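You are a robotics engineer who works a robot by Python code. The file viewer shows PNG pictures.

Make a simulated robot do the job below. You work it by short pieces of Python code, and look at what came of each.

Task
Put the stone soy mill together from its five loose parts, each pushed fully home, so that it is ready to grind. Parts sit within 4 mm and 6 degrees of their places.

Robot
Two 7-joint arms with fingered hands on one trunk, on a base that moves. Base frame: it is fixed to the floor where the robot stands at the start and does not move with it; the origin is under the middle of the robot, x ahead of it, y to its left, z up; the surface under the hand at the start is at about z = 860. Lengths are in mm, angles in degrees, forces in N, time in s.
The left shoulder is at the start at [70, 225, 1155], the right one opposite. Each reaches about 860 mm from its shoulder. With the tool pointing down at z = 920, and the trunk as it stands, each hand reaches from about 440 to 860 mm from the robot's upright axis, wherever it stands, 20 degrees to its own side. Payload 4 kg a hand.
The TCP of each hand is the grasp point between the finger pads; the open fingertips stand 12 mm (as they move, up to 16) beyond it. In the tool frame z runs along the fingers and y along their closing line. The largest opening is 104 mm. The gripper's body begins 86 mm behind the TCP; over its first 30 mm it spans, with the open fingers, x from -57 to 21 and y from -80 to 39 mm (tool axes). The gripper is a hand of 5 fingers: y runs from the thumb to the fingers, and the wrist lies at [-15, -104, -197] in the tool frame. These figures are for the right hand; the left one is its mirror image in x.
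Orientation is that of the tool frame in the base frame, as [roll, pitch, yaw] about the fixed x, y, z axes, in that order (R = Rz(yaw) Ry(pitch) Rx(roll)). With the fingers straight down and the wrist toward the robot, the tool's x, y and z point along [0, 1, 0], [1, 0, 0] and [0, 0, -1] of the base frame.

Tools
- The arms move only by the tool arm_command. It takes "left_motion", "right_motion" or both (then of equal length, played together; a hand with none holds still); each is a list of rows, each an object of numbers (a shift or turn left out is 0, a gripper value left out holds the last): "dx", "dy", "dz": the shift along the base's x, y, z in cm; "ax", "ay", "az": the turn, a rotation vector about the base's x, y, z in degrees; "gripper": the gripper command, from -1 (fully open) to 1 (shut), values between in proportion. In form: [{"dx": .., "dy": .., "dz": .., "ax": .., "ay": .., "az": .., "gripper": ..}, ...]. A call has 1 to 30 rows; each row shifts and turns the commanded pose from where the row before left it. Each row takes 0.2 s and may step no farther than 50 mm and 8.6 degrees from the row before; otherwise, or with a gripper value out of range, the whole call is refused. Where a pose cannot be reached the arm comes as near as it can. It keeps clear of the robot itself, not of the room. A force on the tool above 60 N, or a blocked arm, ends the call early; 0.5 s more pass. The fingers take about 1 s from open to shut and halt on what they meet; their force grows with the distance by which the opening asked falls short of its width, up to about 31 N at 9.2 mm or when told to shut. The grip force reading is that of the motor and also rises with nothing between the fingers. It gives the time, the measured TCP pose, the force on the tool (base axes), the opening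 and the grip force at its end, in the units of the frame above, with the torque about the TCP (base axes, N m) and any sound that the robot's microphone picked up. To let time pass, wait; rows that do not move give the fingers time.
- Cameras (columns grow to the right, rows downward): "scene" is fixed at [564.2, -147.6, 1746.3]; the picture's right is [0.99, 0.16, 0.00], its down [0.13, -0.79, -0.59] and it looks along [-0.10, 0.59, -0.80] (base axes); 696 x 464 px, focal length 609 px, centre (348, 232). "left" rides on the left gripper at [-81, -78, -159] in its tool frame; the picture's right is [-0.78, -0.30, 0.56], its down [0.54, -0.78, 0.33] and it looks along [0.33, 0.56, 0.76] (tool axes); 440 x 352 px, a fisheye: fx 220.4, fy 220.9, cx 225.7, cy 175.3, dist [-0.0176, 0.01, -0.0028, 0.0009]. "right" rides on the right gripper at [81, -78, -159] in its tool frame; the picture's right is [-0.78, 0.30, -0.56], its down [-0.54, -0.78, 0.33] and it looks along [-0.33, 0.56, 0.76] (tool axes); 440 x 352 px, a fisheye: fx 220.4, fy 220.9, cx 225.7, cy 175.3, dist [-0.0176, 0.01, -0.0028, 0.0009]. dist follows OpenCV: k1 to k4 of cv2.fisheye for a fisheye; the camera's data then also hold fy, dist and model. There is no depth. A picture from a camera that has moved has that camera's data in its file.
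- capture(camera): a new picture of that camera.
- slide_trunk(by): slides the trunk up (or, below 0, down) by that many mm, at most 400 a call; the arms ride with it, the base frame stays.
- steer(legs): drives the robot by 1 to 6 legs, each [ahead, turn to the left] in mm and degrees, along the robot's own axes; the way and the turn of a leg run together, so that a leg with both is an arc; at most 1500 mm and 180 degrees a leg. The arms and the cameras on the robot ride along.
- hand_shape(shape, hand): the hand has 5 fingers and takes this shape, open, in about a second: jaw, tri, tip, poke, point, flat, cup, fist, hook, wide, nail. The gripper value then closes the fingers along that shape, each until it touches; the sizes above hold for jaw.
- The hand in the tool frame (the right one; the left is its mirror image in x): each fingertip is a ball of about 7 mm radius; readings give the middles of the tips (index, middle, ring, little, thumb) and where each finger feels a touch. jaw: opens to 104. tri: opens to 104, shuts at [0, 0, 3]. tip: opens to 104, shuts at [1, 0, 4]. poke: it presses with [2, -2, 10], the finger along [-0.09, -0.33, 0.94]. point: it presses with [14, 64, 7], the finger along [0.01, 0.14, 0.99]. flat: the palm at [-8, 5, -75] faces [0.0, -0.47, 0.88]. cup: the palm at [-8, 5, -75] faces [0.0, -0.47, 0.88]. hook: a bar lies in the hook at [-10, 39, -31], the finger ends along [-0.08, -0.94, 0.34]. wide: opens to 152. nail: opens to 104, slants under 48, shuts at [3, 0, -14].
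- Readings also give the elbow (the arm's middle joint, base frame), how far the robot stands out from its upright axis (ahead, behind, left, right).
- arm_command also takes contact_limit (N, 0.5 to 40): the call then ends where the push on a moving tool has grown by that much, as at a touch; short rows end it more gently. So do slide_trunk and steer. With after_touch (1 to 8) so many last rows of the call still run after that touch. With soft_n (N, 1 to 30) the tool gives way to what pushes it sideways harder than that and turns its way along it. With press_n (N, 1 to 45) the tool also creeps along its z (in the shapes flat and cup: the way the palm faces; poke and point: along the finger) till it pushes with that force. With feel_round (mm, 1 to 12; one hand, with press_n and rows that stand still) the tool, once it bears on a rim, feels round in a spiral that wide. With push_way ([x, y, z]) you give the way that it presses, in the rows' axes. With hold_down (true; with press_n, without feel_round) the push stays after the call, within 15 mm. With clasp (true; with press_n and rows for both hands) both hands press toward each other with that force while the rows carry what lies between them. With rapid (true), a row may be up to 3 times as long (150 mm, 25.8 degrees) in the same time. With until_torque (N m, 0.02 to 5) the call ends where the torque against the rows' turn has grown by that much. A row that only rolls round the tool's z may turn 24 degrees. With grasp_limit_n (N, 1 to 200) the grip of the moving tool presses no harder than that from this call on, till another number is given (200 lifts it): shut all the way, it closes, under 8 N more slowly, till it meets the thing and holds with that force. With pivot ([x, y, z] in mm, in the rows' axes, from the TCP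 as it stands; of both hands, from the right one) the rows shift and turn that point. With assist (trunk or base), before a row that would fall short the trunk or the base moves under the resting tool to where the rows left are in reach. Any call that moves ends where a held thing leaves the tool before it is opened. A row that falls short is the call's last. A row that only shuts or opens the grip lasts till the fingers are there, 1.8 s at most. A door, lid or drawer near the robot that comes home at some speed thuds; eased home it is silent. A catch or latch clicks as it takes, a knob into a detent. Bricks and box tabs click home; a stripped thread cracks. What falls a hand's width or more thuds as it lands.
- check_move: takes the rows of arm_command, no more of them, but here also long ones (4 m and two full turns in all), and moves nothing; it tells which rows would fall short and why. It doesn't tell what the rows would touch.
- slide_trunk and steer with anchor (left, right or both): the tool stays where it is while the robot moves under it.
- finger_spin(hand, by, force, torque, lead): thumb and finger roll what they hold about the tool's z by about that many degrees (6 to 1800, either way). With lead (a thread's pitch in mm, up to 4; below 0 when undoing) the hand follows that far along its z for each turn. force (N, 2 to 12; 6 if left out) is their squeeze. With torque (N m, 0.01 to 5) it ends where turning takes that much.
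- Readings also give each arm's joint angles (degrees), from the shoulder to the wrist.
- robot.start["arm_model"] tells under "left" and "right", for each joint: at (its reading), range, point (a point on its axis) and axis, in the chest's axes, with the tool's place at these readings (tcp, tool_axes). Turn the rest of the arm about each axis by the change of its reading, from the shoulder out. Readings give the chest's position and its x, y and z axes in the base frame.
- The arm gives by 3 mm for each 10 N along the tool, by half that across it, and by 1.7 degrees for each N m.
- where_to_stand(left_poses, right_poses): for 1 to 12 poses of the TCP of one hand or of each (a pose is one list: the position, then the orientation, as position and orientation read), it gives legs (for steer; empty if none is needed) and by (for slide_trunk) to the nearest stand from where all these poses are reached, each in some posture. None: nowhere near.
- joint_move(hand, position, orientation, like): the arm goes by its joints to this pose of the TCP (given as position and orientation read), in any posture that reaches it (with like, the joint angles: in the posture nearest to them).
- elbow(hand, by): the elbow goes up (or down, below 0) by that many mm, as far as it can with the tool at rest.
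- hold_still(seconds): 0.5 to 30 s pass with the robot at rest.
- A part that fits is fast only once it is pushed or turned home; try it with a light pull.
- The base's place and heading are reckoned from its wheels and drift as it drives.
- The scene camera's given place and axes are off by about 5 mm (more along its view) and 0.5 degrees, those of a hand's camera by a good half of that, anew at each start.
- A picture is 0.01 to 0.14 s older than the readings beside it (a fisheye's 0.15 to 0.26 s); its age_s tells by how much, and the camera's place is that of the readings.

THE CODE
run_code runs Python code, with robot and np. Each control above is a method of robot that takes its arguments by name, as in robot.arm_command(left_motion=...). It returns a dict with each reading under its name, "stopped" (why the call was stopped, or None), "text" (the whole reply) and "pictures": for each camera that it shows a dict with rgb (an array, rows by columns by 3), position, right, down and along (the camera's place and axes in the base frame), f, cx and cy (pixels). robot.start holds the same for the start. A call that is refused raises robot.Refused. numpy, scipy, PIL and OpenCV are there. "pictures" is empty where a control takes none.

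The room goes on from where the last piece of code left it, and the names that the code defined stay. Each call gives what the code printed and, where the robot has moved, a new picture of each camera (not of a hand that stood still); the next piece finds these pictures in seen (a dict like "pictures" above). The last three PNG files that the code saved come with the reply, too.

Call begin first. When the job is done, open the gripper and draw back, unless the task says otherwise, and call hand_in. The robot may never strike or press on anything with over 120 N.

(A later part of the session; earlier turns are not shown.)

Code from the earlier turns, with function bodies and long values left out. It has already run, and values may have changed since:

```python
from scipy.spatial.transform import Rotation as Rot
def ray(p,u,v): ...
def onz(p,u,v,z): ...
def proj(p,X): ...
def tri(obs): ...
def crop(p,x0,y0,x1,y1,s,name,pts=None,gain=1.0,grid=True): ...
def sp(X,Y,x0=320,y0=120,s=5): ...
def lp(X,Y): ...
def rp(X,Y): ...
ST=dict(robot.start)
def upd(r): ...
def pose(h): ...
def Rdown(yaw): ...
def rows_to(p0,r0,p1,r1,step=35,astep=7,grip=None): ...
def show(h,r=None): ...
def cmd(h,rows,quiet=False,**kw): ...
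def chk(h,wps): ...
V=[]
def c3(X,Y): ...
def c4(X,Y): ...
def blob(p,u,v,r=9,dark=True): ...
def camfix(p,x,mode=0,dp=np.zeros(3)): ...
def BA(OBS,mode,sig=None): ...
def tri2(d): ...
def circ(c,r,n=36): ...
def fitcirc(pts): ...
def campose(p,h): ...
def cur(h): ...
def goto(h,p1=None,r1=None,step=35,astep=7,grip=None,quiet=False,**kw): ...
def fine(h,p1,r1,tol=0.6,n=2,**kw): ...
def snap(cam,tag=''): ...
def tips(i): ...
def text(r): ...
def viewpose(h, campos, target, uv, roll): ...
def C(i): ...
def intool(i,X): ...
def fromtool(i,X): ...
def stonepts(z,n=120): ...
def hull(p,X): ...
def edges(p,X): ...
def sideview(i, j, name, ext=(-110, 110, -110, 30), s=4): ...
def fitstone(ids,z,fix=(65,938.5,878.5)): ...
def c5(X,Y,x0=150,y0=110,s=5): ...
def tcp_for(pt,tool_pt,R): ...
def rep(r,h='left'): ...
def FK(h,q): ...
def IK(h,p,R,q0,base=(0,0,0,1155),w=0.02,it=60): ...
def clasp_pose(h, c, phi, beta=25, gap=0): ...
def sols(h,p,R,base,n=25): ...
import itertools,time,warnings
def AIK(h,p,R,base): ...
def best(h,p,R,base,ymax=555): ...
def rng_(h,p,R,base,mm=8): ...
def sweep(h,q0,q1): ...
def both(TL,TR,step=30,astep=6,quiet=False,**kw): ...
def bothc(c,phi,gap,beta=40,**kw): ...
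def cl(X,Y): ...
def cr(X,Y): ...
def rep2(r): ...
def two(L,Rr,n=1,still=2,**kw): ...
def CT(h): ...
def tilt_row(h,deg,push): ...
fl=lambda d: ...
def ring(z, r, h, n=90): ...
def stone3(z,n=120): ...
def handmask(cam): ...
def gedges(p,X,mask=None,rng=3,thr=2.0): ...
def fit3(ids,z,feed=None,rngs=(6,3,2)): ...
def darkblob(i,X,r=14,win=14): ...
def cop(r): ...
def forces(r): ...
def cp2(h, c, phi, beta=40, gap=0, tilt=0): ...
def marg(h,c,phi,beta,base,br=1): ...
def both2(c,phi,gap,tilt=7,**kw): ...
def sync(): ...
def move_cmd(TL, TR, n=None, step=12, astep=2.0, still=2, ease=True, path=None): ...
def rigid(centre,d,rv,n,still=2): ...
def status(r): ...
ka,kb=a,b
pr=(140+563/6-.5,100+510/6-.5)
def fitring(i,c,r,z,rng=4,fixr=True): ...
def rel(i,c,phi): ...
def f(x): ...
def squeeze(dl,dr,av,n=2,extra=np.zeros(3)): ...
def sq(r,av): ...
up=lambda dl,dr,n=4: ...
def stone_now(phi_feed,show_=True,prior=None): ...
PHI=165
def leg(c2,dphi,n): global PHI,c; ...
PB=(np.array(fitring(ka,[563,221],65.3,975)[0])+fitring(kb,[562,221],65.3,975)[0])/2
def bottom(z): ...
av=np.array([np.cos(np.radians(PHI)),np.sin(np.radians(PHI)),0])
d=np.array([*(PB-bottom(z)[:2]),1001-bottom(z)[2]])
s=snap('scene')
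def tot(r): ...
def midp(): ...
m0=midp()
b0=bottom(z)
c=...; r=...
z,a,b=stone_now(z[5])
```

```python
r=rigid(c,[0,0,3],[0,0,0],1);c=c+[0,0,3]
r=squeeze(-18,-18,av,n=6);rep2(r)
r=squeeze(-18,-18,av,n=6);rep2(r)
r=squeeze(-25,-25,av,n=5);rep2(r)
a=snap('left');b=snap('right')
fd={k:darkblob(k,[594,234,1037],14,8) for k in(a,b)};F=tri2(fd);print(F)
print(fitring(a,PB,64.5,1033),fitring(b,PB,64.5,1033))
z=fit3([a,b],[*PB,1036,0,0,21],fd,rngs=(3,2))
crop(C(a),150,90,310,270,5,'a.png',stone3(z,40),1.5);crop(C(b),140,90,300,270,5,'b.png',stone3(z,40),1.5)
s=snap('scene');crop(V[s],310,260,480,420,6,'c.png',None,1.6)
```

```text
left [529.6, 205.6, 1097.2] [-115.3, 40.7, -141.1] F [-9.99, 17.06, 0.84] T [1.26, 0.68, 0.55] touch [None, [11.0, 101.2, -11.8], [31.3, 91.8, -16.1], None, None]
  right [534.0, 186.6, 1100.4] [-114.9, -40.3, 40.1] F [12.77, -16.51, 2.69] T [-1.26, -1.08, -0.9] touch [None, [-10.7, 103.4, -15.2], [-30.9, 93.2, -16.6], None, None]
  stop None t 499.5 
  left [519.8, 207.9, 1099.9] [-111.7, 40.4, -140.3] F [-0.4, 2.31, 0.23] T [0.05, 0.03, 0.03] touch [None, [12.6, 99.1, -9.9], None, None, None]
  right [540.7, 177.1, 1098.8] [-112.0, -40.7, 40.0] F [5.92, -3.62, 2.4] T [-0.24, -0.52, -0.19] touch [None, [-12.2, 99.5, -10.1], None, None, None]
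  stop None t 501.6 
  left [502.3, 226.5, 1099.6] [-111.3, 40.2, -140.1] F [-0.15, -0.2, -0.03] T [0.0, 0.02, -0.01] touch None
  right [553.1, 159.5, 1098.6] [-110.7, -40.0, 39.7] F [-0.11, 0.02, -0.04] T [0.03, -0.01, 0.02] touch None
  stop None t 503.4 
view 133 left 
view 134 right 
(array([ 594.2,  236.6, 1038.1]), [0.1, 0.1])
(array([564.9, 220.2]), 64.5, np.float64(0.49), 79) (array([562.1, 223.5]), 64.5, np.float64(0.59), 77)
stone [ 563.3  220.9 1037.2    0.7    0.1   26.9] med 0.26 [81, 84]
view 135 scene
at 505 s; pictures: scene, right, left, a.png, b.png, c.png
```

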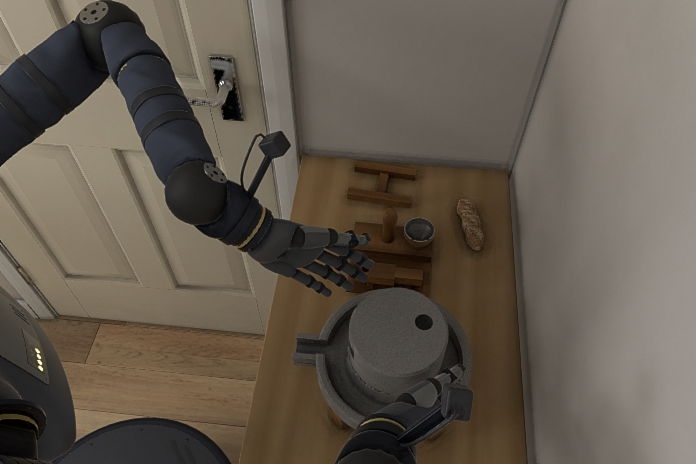

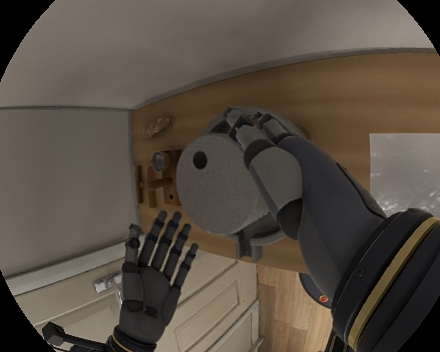

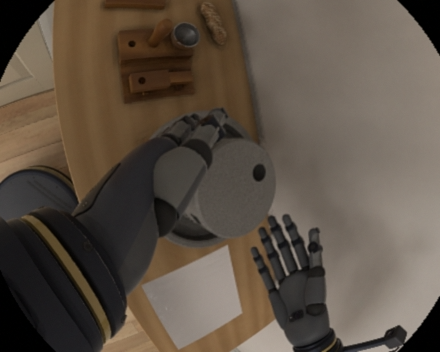

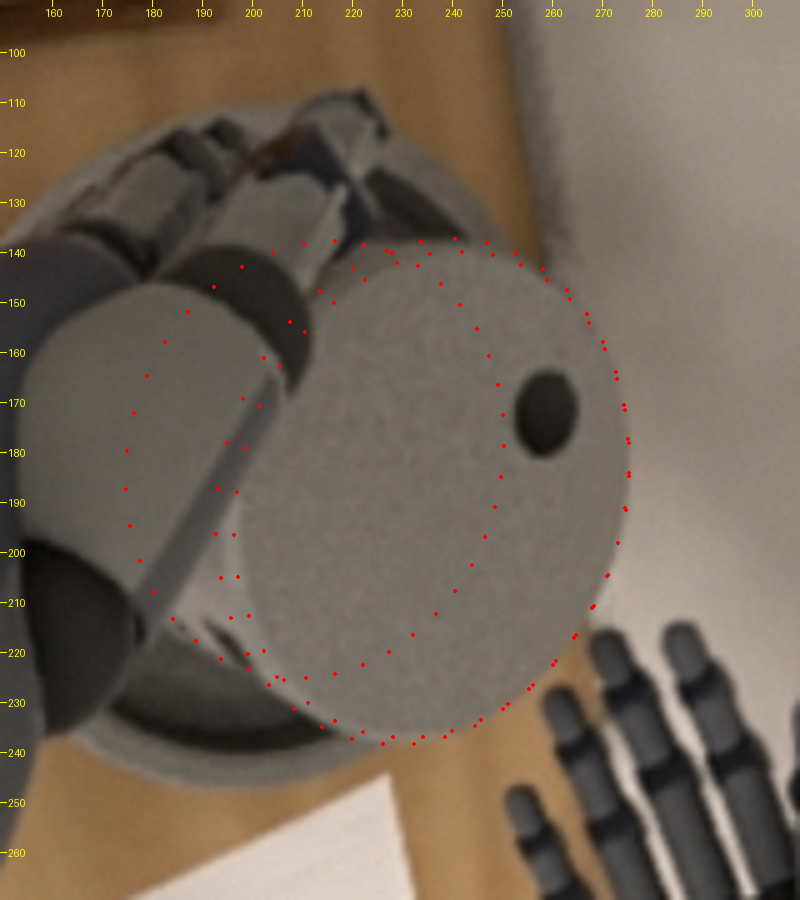

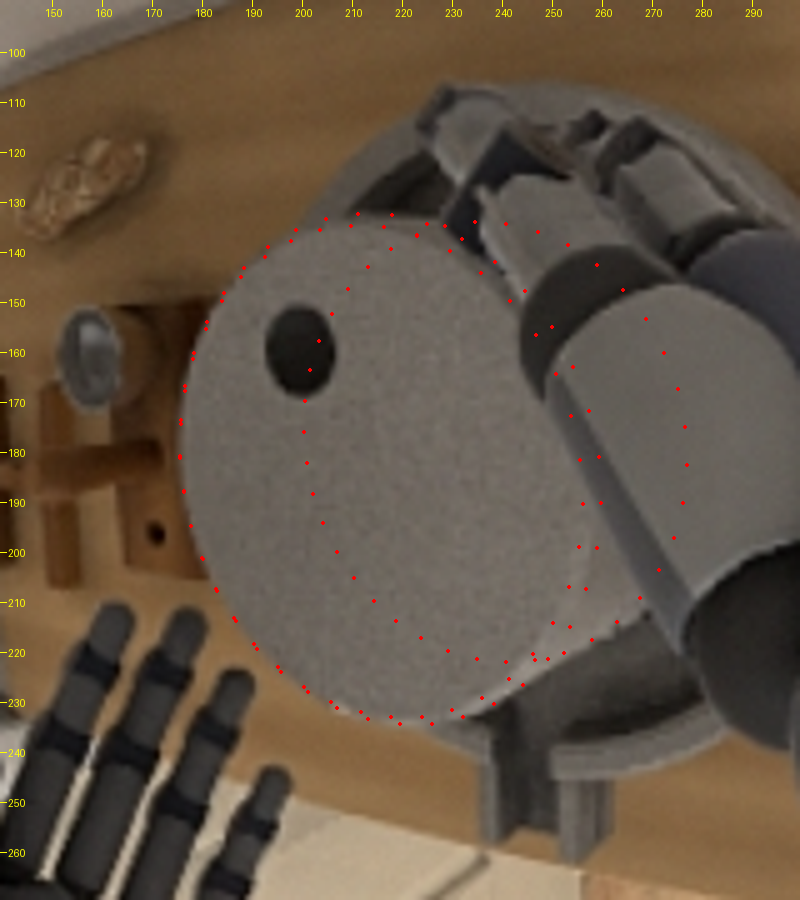

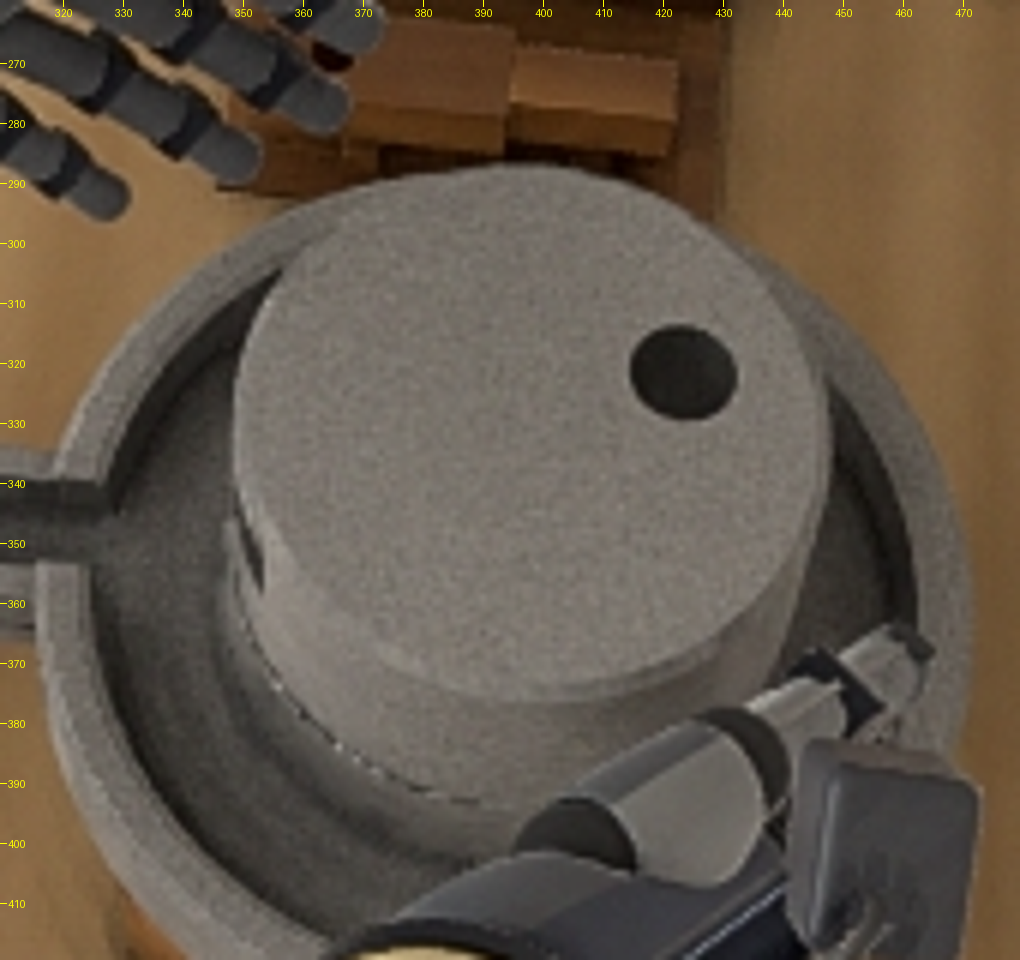

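```python
SCEN=np.array([563,221,1037.])
def ins(phi,rad,z=1015): return SCEN*[1,1,0]+[rad*np.cos(np.radians(phi)),rad*np.sin(np.radians(phi)),z]
T=[('armpick',[520,400,885],184),('armup',[520,400,1030],184),('pre',ins(207,160),207),('in',ins(207,95),207),('hpick',[525,477,930],184),('hplace',ins(207,114,1080),150),('fpick',[578,480,905],184),('fplace',[594,237,1065],130)]
for base in [(24,33,42,1155),(24,33,25,1155)]:
    print(base)
    for nm,p,yaw in T: print(' ',nm,'\n     ',rng_('left',np.array(p,float),Rdown(yaw),base))
print(ST['left_joint angles'],ST['right_joint angles'])
```

```text
(24, 33, 42, 1155)
  armpick 
      b0 m11 q[81, -12, -90, 52, 49, -102, 114] E[218, 393, 1107] n10 ymax393 z1076-1168
      b1 m11 q[81, -12, -90, 52, -131, 102, -66] E[218, 393, 1107] n10 ymax393 z1076-1168
  armup 
      b0 m11 q[103, -12, -98, 52, 72, -104, 111] E[216, 389, 1224] n6 ymax391 z1213-1262
      b1 m11 q[103, -12, -98, 52, -108, 104, -69] E[216, 389, 1224] n6 ymax391 z1213-1262
  pre 
      
  in 
      
  hpick 
      b0 m15 q[88, -8, -91, 46, 53, -97, 104] E[210, 415, 1141] n20 ymax415 z1060-1215
      b1 m15 q[88, -8, -91, 46, -127, 97, -76] E[210, 415, 1141] n15 ymax415 z1096-1215
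  hplace 
      
  fpick 
      unreach
  fplace 
      
(24, 33, 25, 1155)
  armpick 
      b0 m25 q[101, 10, -121, 77, 81, -90, 135] E[268, 441, 1208] n10 ymax464 z1133-1256
      b1 m25 q[101, 10, -121, 77, -99, 90, -45] E[268, 441, 1208] n10 ymax464 z1133-1256
  armup 
      b0 m22 q[120, 9, -124, 77, 96, -93, 126] E[240, 421, 1309] n8 ymax453 z1255-1342
      b1 m22 q[120, 9, -124, 77, -84, 93, -54] E[240, 421, 1309] n8 ymax453 z1255-1342
  pre 
      b1 m8 q[120, -15, -111, 81, -57, 107, -5] E[285, 291, 1307] n1 ymax291 z1307-1307
  in 
      
  hpick 
      b0 m26 q[105, 17, -121, 74, 80, -89, 124] E[241, 472, 1228] n10 ymax494 z1140-1264
      b1 m26 q[105, 17, -121, 74, -100, 89, -56] E[241, 472, 1228] n10 ymax494 z1140-1264
  hplace 
      b0 m20 q[129, -3, -106, 96, 98, -94, 126] E[241, 343, 1358] n11 ymax367 z1311-1428
      b1 m20 q[129, -3, -106, 96, -82, 94, -54] E[241, 343, 1358] n11 ymax367 z1311-1428
  fpick 
      b0 m27 q[96, 9, -116, 53, 76, -88, 115] E[276, 435, 1180] n19 ymax446 z1003-1216
      b1 m27 q[96, 9, -116, 53, -104, 88, -65] E[276, 435, 1180] n19 ymax446 z1003-1216
  fplace 
      b0 m26 q[108, 3, -96, 76, 72, -88, 88] E[279, 395, 1257] n19 ymax400 z1151-1377
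      b1 m26 q[108, 3, -96, 76, -108, 88, -92] E[279, 395, 1257] n19 ymax400 z1151-1377
[104.1, 14.1, -92.5, 110.9, -120.5, 58.0, 6.6] [108.5, 89.6, -96.5, 123.2, -75.2, 50.9, -68.0]
at 505 s; pictures: none, as the robot has not moved
```

```python
def mb(h,p,R,base):
    o=AIK(h,np.array(p,float),R,base)
    if o is None:return np.full(4,-99)
    Q,M,E=o;M=M.copy();M[:,E[:,1]>575]=-50;return M.max(1)
res=[]
for bx,by,hd,tz in itertools.product((-20,24),(33,),(0,8,16,24),(1155,1250,1350)):
    base=(bx,by,hd,tz)
    for phi in (110,125,140,155):
        T=[([520,400,885],184),([520,400,1030],184),(ins(phi,160),phi),(ins(phi,95),phi),([525,477,930],184),(ins(phi,114,1080),phi),([578,480,905],150),(ins(phi+180,34,1065),130)]
        m=np.array([mb('left',p,Rdown(y),base) for p,y in T]).min(0)
        res.append((round(m.max()),base,phi,np.round(m).tolist()))
res.sort(key=lambda a:-a[0])
for a in res[:16]:print(a)
```

```text
(25, (-20, 33, 8, 1350), 110, [25.0, 25.0, -25.0, -25.0])
(25, (-20, 33, 8, 1350), 125, [25.0, 25.0, -25.0, -25.0])
(25, (-20, 33, 8, 1350), 140, [25.0, 25.0, -25.0, -25.0])
(25, (-20, 33, 16, 1350), 110, [25.0, 25.0, -31.0, -31.0])
(25, (-20, 33, 16, 1350), 125, [25.0, 25.0, -31.0, -31.0])
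(25, (-20, 33, 16, 1350), 140, [25.0, 25.0, -31.0, -31.0])
(24, (-20, 33, 0, 1350), 110, [24.0, 23.0, -20.0, -20.0])
(24, (-20, 33, 0, 1350), 125, [24.0, 22.0, -20.0, -20.0])
(24, (-20, 33, 16, 1350), 155, [24.0, 24.0, -31.0, -31.0])
(24, (24, 33, 16, 1350), 110, [24.0, 24.0, -27.0, -27.0])
(24, (24, 33, 16, 1350), 125, [24.0, 24.0, -27.0, -27.0])
(24, (24, 33, 16, 1350), 140, [24.0, 24.0, -27.0, -27.0])
(24, (24, 33, 24, 1350), 155, [24.0, 24.0, -33.0, -33.0])
(23, (24, 33, 8, 1350), 110, [23.0, 22.0, -21.0, -21.0])
(23, (24, 33, 24, 1250), 110, [23.0, 23.0, -32.0, -32.0])
(23, (24, 33, 24, 1250), 125, [23.0, 23.0, -33.0, -33.0])
at 505 s; pictures: none, as the robot has not moved
```

```python
r=rigid(c,[-10,-10,90],[0,0,0],6);status(r)
upd(robot.hand_shape(shape='fist',hand='right'))
goto('right',cur('right')[0]+[-20,-130,0],None)
r=upd(robot.slide_trunk(by=140));forces(r)
r=upd(robot.steer(legs=[[0,-30]]));forces(r)
upd(robot.hand_shape(shape='tip',hand='left'))
print(ST['left_joint angles'],ST['right_joint angles'])
chk('left',[([520,200,1230],Rdown(150)),([545,215,1120],Rdown(117)),([545,215,1030],Rdown(117)),([550,237,1030],Rdown(40))])
```

```text
[[-0.2, 1.5, 0.5], [0.0, -2.7, -0.7]] [0.09, 0.13, 0.25] [-0.39, -0.03, 0.32] [112.0, 14.0, -85.0, 108.0, -107.0, 62.0, 1.0] [114.0, 87.0, -87.0, 120.0, -69.0, 64.0, -64.0] [111.0, 489.0, 1291.0] [471.0, -314.0, 1180.0] 1164.2 None []
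right t 509.1 p [520.4, 20.1, 1187.4] o [-110.9, -40.1, 39.9] F [0.3, 0.2, 0.1] T [0.01, -0.02, 0.02] gap 0.0 gf 0.0 elb [383.5, -377.1, 1123.7] stop None
   cam-derived [ 521.7   21.6 1188.3] [-110.9  -40.    39.9]
[-0.1, 0.3, -0.4] [-0.5, 0.4, 0.7] [493.8, 216.0, 1329.8] [520.4, 20.3, 1326.4] [24.0, 34.2, 42.0] [25.0, 30.8, 1304.0] None
[0.8, 0.3, -0.6] [-0.6, -0.8, 0.1] [523.6, -40.1, 1331.6] [452.3, -223.0, 1325.9] [21.7, 29.0, 12.4] [24.6, 29.4, 1303.7] None
[112.2, 13.9, -85.2, 108.4, -107.4, 62.6, 1.4] [120.9, 108.7, -83.2, 123.6, -58.5, 78.8, -77.2]
left hand would fall short: row 4 (row 4: joint 7 at its end (1 is at the shoulder); short by 3.0 mm and 9.0 degrees; another posture of the arm reaches the last pose; with assist the robot looks for a place from which the rows are in reach)
left fingertips at the last pose, as now bent (base frame): [[589.0, 192.0, 1027.0], [555.0, 247.0, 1075.0], [566.0, 259.0, 1079.0], [574.0, 269.0, 1085.0], [510.0, 274.0, 1026.0]]
at 515 s; pictures: scene, right, left
```

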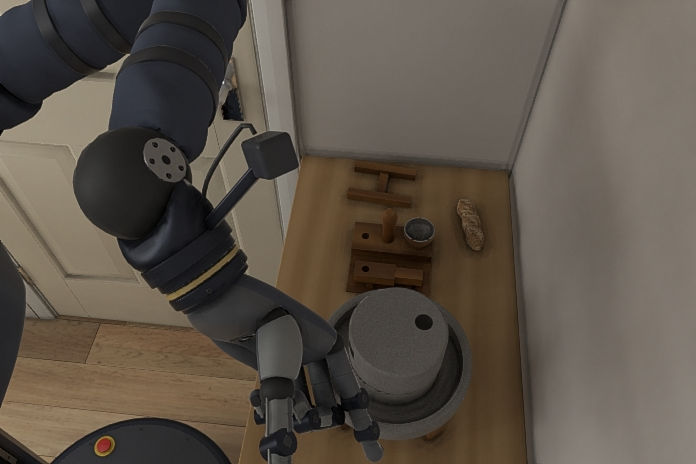

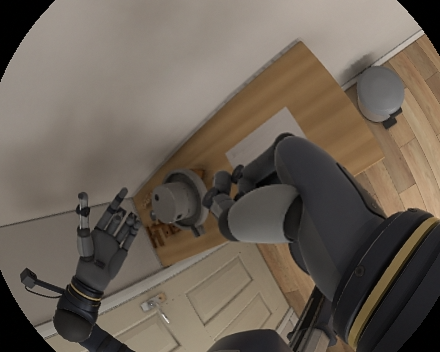

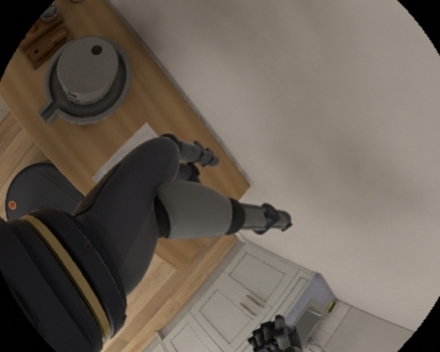

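```python
goto('left',[500,130,1250],Rdown(160),astep=7)
goto('left',[520,260,1140],Rdown(160))
upd(robot.hand_shape(shape='wide',hand='left'))
goto('left',[560,240,1100],Rdown(160),step=15)
a=snap('left')
goto('left',[590,240,1090],Rdown(115),step=15)
b=snap('left')
print(ST['left_joint angles'])
pts=np.vstack([stonepts([563,223,65,1037,976],40)])
crop(C(a),150,110,370,330,4,'a.png',pts,1.4);crop(C(b),170,130,390,350,4,'b.png',pts,1.4)
```

```text
left t 517.3 p [497.8, 129.3, 1250.1] o [180.0, 0.0, 160.2] F [0.3, -0.7, -0.1] T [-0.02, -0.01, 0.03] gap 97.8 gf 0.1 elb [308.1, 310.7, 1504.1] stop None
   cam-derived [ 499.4  130.5 1250.3] [179.9  -0.  160.2]
left t 519.7 p [519.4, 258.2, 1143.4] o [-179.9, 0.0, 159.6] F [0.6, 0.5, -0.4] T [0.0, 0.0, -0.04] gap 97.8 gf 0.1 elb [307.1, 401.8, 1458.3] stop None
   cam-derived [ 519.8  259.3 1143.1] [-179.9    0.1  159.6]
left t 522.8 p [560.6, 241.0, 1098.6] o [-179.9, -0.1, 160.3] F [0.1, 0.1, 0.0] T [0.03, -0.01, 0.01] gap 151.5 gf 0.1 elb [334.7, 376.4, 1416.3] stop None
   cam-derived [ 560.9  241.  1099.7] [-179.9   -0.   160.2]
view 136 left 
left t 525.1 p [590.8, 239.7, 1088.0] o [179.9, -0.3, 115.0] F [-0.5, 1.2, 0.4] T [0.0, -0.03, -0.01] gap 151.5 gf 0.0 elb [311.7, 427.8, 1412.9] stop None
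   cam-derived [ 591.9  241.5 1088.3] [179.8  -0.3 115. ]
view 137 left 
[111.6, 21.2, -121.8, 98.6, -113.0, 64.8, -81.5]
at 526 s; pictures: scene, left, a.png, b.png
```

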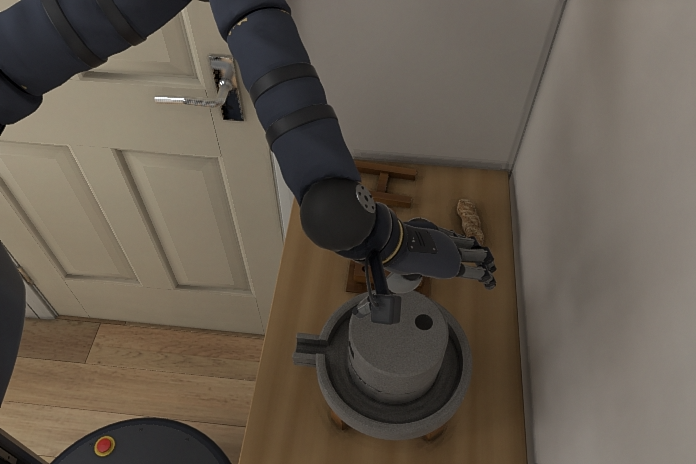

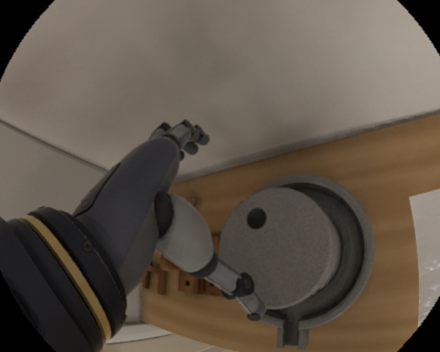

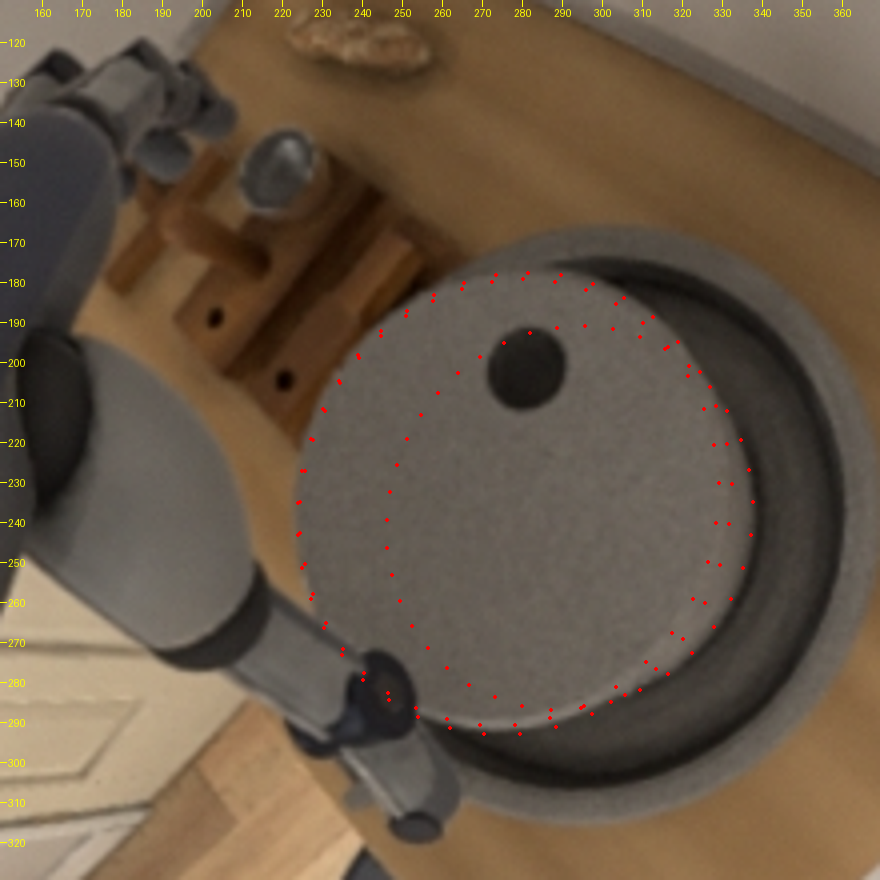

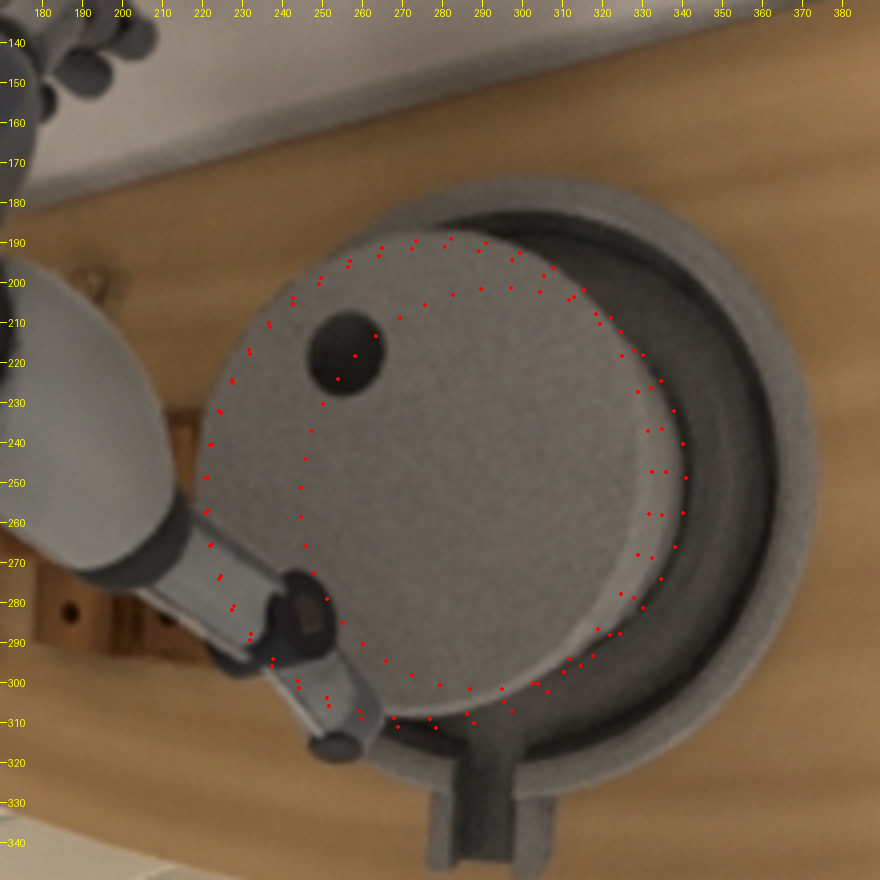

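```python
import inspect
i=snap('left'); j=snap('scene')
print(i,j)
from PIL import Image
Image.fromarray(V[i]['rgb']).resize((1100,880),Image.LANCZOS).save('l.png')
Image.fromarray(V[j]['rgb']).resize((1392,928),Image.LANCZOS).save('s.png')
print(pose('left')); print(cur('left'))
print(ST['text'])
import dis
print(Rdown(115))
```

```text
view 138 left 
view 139 scene 
138 139
(array([ 590.9,  239.5, 1088.2]), Rotation.from_matrix(array([[-0.4,  0.9,  0. ],
                            [ 0.9,  0.4,  0. ],
                            [ 0. ,  0. , -1. ]])))
(array([ 592. ,  241.2, 1088.4]), Rotation.from_matrix(array([[-0.4,  0.9,  0. ],
                            [ 0.9,  0.4,  0. ],
                            [ 0. ,  0. , -1. ]])))
time_s: 526.6
left_position: [590.9, 239.5, 1088.2]
left_orientation: [179.8, -0.3, 115.2]
left_contact_force: [-0.2, 0.2, 0.6]
left_mean force: [-0.42, 0.01, -0.36]
left_ft_torque: [0.01, 0.0, 0.01]
left_finger_gap: 151.5
left_finger_force: 0.1
left_shape: wide
left_fingertips: [[-6.5, 81.7, -13.7], [11.3, 83.0, -13.3], [28.4, 84.4, -16.6], [44.8, 75.8, -35.6], [0.2, -83.4, -15.2]]
left_joint angles: [111.6, 21.2, -121.7, 98.6, -113.0, 64.9, -81.5]
left_elbow: [311.7, 427.8, 1412.9]
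right_position: [452.6, -222.5, 1327.2]
right_orientation: [-110.7, -40.0, 10.3]
right_contact_force: [-0.4, 0.2, 0.1]
right_mean force: [-0.18, 0.4, -0.07]
right_ft_torque: [-0.01, -0.01, 0.01]
right_finger_gap: 0.0
right_finger_force: 0.2
right_shape: fist
right_fingertips: [[5.3, -4.4, -58.3], [-10.8, -6.9, -56.8], [-24.5, -8.9, -63.2], [-37.7, -8.8, -67.1], [18.8, 17.6, -19.9]]
right_joint angles: [120.9, 108.7, -83.3, 123.6, -58.5, 78.7, -77.2]
right_elbow: [136.0, -502.0, 1262.0]
trunk travel left (down, up): [-800.0, 140.0]
robot x, y, heading: [21.7, 29.1, 12.4]
stands out: [690.0, 270.0, 402.0, 605.0]
chest position: [24.8, 30.6, 1305.0]
chest axes: [[0.9768, 0.2143, -0.0001], [-0.2143, 0.9768, 0.0002], [0.0002, -0.0002, 1.0]]
Rotation.from_matrix(array([[-0.4,  0.9,  0. ],
                            [ 0.9,  0.4,  0. ],
                            [ 0. ,  0. , -1. ]]))
at 527 s; pictures: scene, l.png, s.png
```

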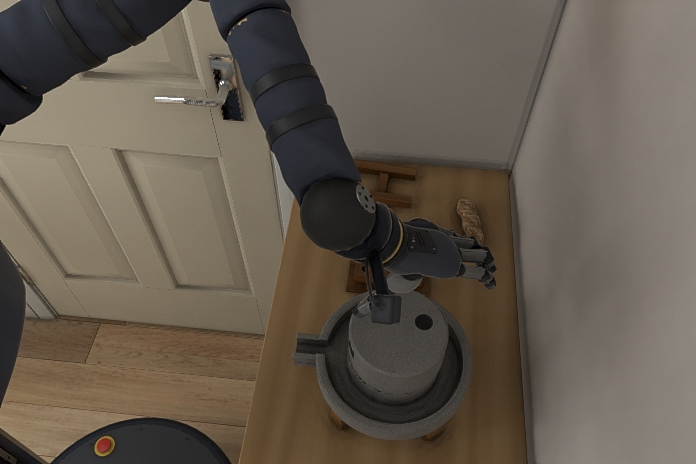

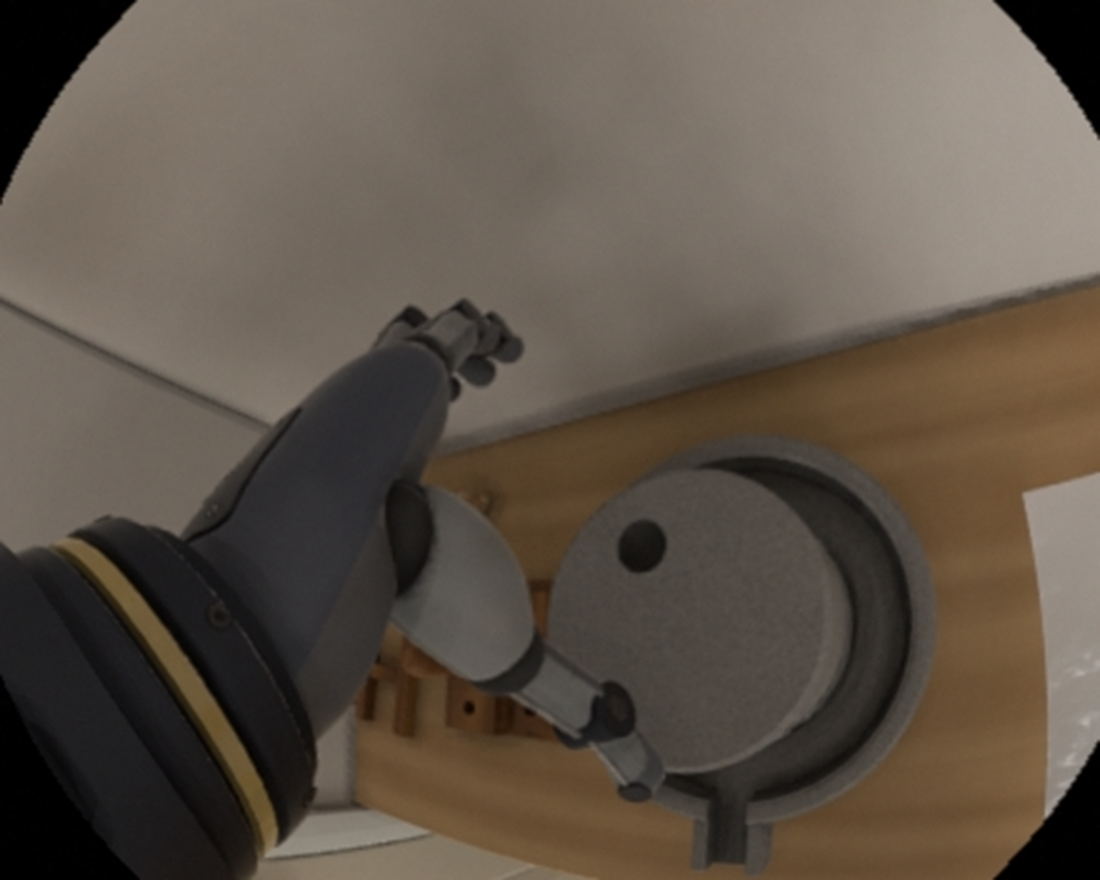

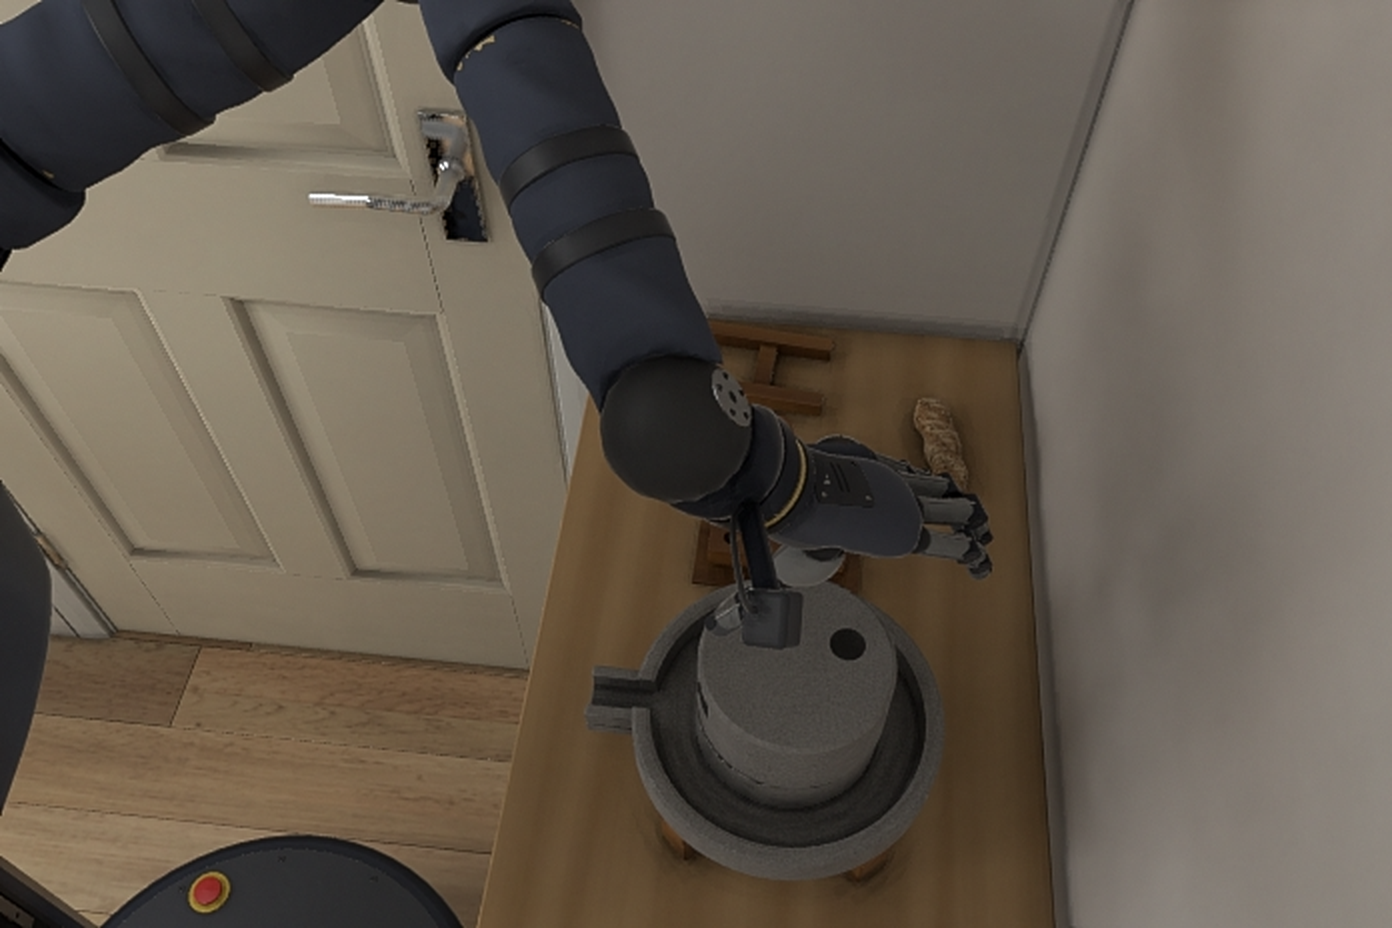

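```python
np.set_printoptions(precision=2,suppress=True)
for i in (136,137,138):
    try:
        print(i, fitring(i,np.array([564,224.]),64.5,1034.3))
    except Exception as e:
        print(i,'ERR',e)
b136=blob(V[136],281,201,14); b137=blob(V[137],256,217,14); b138=blob(V[138],256,218,14)
print(b136,b137,b138)
try:
    z=fit3([136,137,138],[564,224,1037,0,0,27],{136:b136[:2],137:b137[:2],138:b138[:2]})
    print(z)
except Exception as e:
    import traceback; traceback.print_exc()
```

```text
136 (array([563.71, 224.01]), 64.5, np.float64(0.57), 130)
137 (array([565.86, 225.63]), 64.5, np.float64(0.34), 128)
138 (array([565.96, 225.37]), 64.5, np.float64(0.36), 130)
(np.float64(281.23035037360034), np.float64(201.83482700440433)) (np.float64(256.0587413934229), np.float64(218.25851027974386)) (np.float64(256.3162712456853), np.float64(218.26619915235725))
stone [ 564.12  224.28 1040.28   -0.41   -0.04   27.22] med 0.44 [122, 109, 106]
[ 564.12  224.28 1040.28   -0.41   -0.04   27.22]
at 527 s; pictures: none, as the robot has not moved
```

```python
SC=np.array([564.5,224.5])
def overstone(yaw,z,tp=(5,1)):
    R=Rdown(yaw)
    off=R.apply([tp[0],tp[1],0])
    return np.array([SC[0]-off[0],SC[1]-off[1],z]),R
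wps=[overstone(160,1088),overstone(160,1023),overstone(125,1023),overstone(85,1023),overstone(85,1090)]
print(chk('left',wps))
```

```text
every row is in reach
left fingertips at the last pose, as now bent (base frame): [[643.0, 206.0, 1104.0], [646.0, 223.0, 1103.0], [649.0, 240.0, 1107.0], [642.0, 257.0, 1125.0], [480.0, 227.0, 1105.0]]
{'stopped': None, 'text': 'every row is in reach\nleft fingertips at the last pose, as now bent (base frame): [[643.0, 206.0, 1104.0], [646.0, 223.0, 1103.0], [649.0, 240.0, 1107.0], [642.0, 257.0, 1125.0], [480.0, 227.0, 1105.0]]', 'every row is in reach': '', 'left fingertips at the last pose, as now bent (base frame)': [[643.0, 206.0, 1104.0], [646.0, 223.0, 1103.0], [649.0, 240.0, 1107.0], [642.0, 257.0, 1125.0], [480.0, 227.0, 1105.0]], 'pictures': {}}
at 527 s; pictures: scene
```

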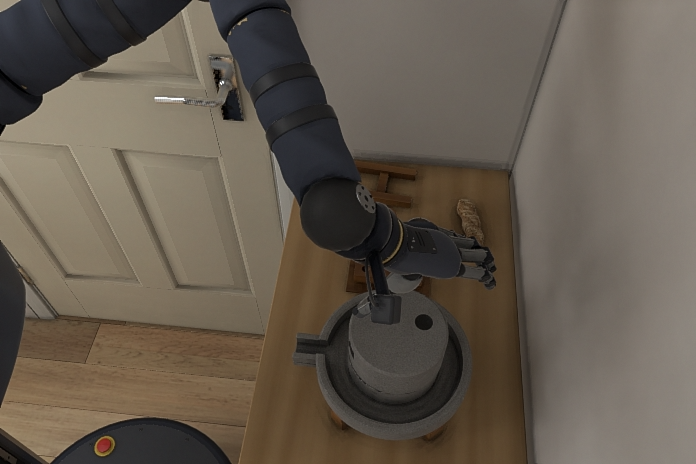

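```python
p,R=overstone(160,1075)
r=goto('left',p,R,step=25,astep=6)
i=snap('left')
print(cur('left')[0], p)
print(fitring(i,SC,64.5,1034.3), fitring(i,SC,64.5,1037.3))
crop(C(i),150,100,400,340,4,'a.png',circ(np.array([*SC,1036]),64.5))
```

```text
left t 528.7 p [568.0, 219.2, 1073.5] o [179.7, 0.3, 160.0] F [-0.2, 0.4, 0.5] T [-0.01, 0.0, 0.0] gap 151.5 gf 0.1 elb [350.3, 363.4, 1379.3] stop None
   cam-derived [ 568.52  219.52 1073.42] [179.84   0.42 160.  ]
view 140 left 
[ 568.42  219.71 1073.26] [ 568.86  221.85 1075.  ]
(array([565.01, 223.61]), 64.5, np.float64(0.42), 119) (array([564.73, 222.3 ]), 64.5, np.float64(0.43), 112)
at 529 s; pictures: scene, left, a.png
```

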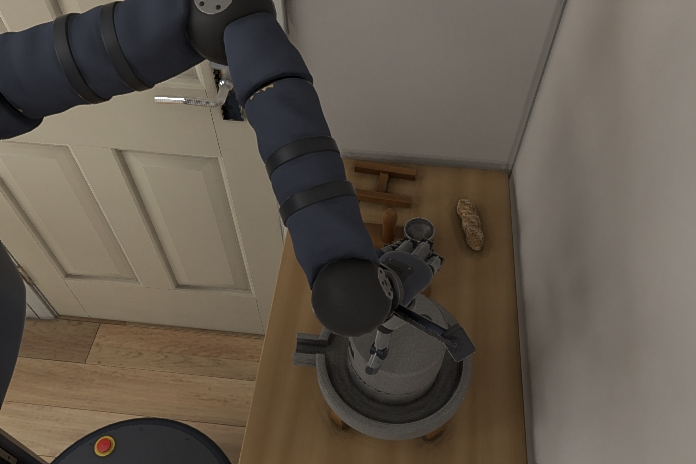

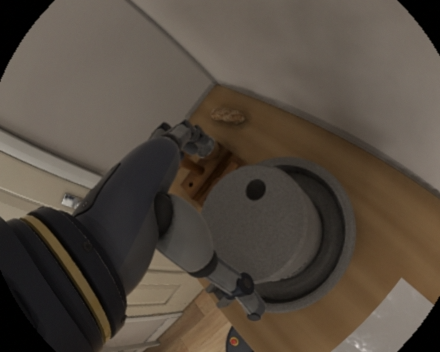

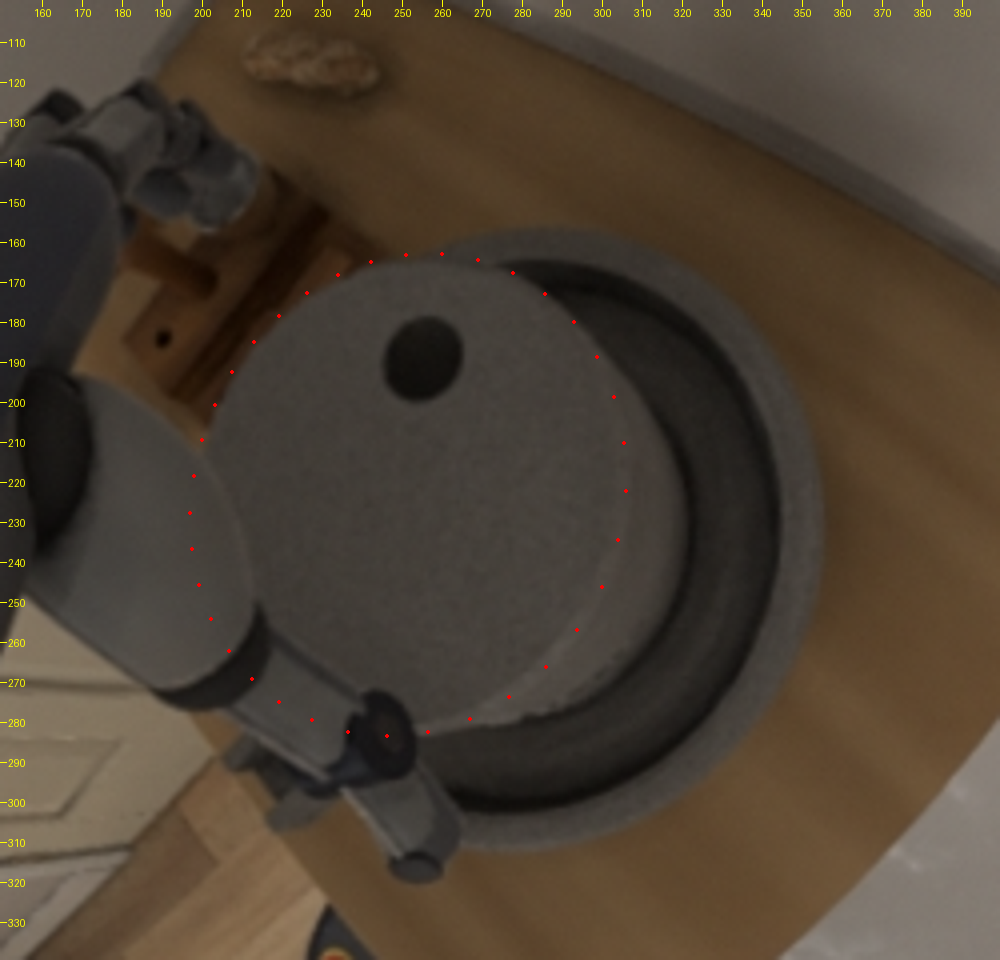

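```python
SC=np.array([564.8,223.6])
p,R=overstone(160,1021)
r=goto('left',p,R,step=12,astep=6,contact_limit=4)
i=snap('left')
print(cur('left')[0], p)
print(intool(i,np.array([*SC,1037])))
print(ST.get('left_touch'))
crop(C(i),130,60,420,350,3.5,'a.png',circ(np.array([*SC,1036]),64.5),gain=1.4)
```

```text
left t 531.7 p [566.7, 222.9, 1021.1] o [-179.8, -0.2, 159.7] F [-0.2, 0.1, -0.4] T [0.0, 0.03, 0.02] gap 151.5 gf 0.1 elb [357.7, 362.4, 1350.5] stop None
   cam-derived [ 567.91  221.98 1021.56] [-179.92   -0.26  159.72]
view 141 left 
[ 567.77  221.87 1021.46] [ 569.16  220.95 1021.  ]
[  3.46   0.57 -15.52]
[None, [12.6, 99.1, -9.9], None, None, None]
Traceback (most recent call last):
  File "code94", line 8, in <module>
    crop(C(i),130,60,420,350,3.5,'a.png',circ(np.array([*SC,1036]),64.5),gain=1.4)
    ~~~~^^^^^^^^^^^^^^^^^^^^^^^^^^^^^^^^^^^^^^^^^^^^^^^^^^^^^^^^^^^^^^^^^^^^^^^^^^
  File "code2", line 32, in crop
    im=Image.fromarray(a).crop((x0,y0,x1,y1)).resize(((x1-x0)*s,(y1-y0)*s),Image.BICUBIC)
TypeError: 'float' object cannot be interpreted as an integer
at 532 s; pictures: scene, left
```

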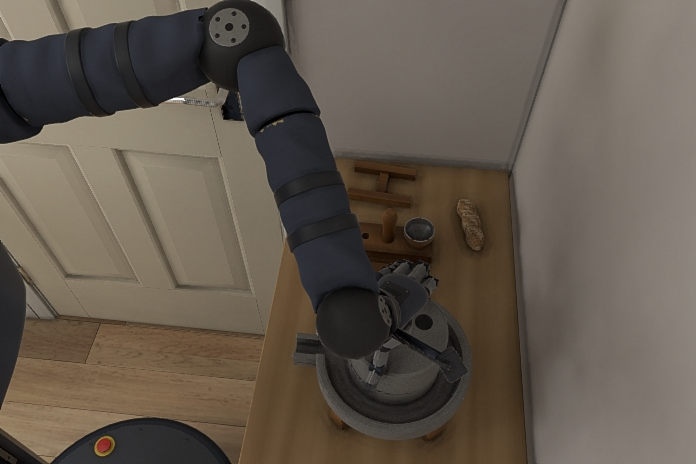

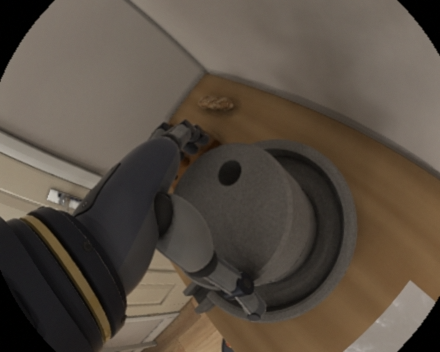

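```python
ST.pop('left_touch',None)
r=cmd('left',[{'gripper':-0.8},{'gripper':-0.6},{'gripper':1},{},{}],grasp_limit_n=14)
print(r['text'][:1200])
i=snap('left')
crop(C(i),130,60,420,350,3,'a.png',circ(np.array([*SC,1036]),64.5),gain=1.4)
```

```text
left t 534.1 p [566.4, 219.9, 1023.1] o [-179.8, -0.2, 159.7] F [-0.1, -2.5, 0.6] T [0.0, 0.0, 0.03] gap 139.6 gf 4.7 elb [358.6, 360.2, 1354.1] stop stopped in row 2 (left hand): the held thing left the tool; the commanded pose is now the measured one
time_s: 534.1
left_position: [566.4, 219.9, 1023.1]
left_orientation: [-179.8, -0.2, 159.7]
left_contact_force: [-0.1, -2.5, 0.6]
left_mean force: [-0.6, -1.4, 0.71]
left_ft_torque: [0.0, 0.0, 0.03]
left_finger_gap: 139.6
left_finger_force: 4.7
left_shape: wide
left_fingertips: [[-5.5, 73.4, -8.4], [10.6, 75.4, -6.7], [26.4, 71.0, -7.2], [43.2, 67.8, -28.3], [-1.5, -75.6, -8.2]]
left_touch: [[-5.7, 65.5, -16.3], -, -, -, [0.9, -63.3, -15.0]]
left_joint angles: [100.0, 7.5, -118.8, 85.2, -104.0, 89.6, -44.1]
left_elbow: [358.6, 360.2, 1354.1]
right_position: [452.6, -222.9, 1327.1]
right_orientation: [-110.7, -40.0, 10.3]
right_contact_force: [0.3, -0.9, 0.2]
right_mean force: [-0.32, 0.0, 0.01]
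right_ft_torque: [0.01, 0.02, -0.01]
right_finger_gap: 0.0
right_finger_force: 0.0
right_shape: fist
right_fingertips: [[5.3, -4.4, -58.3], [-10.8, -6.9, -56.8], [-24.5, -8.9, -63.2], [-37.7, -8.8, -67.1], [18.8, 17.6, -19.9]]
right_joint angles: [121.0, 108.6, -83.1, 123.5, -58.5, 78.9, -77.1]
right_elbow: [136.8, -501.9, 1260.1]
left joints allow a turn about the tool's z of: [100.0, -240.0]
trunk travel left (down, up): [-799.0, 141.0]
robot x, y, heading: [21.7, 29.1, 12.4]
stands out: [
view 142 left
at 535 s; pictures: scene, left, a.png
```

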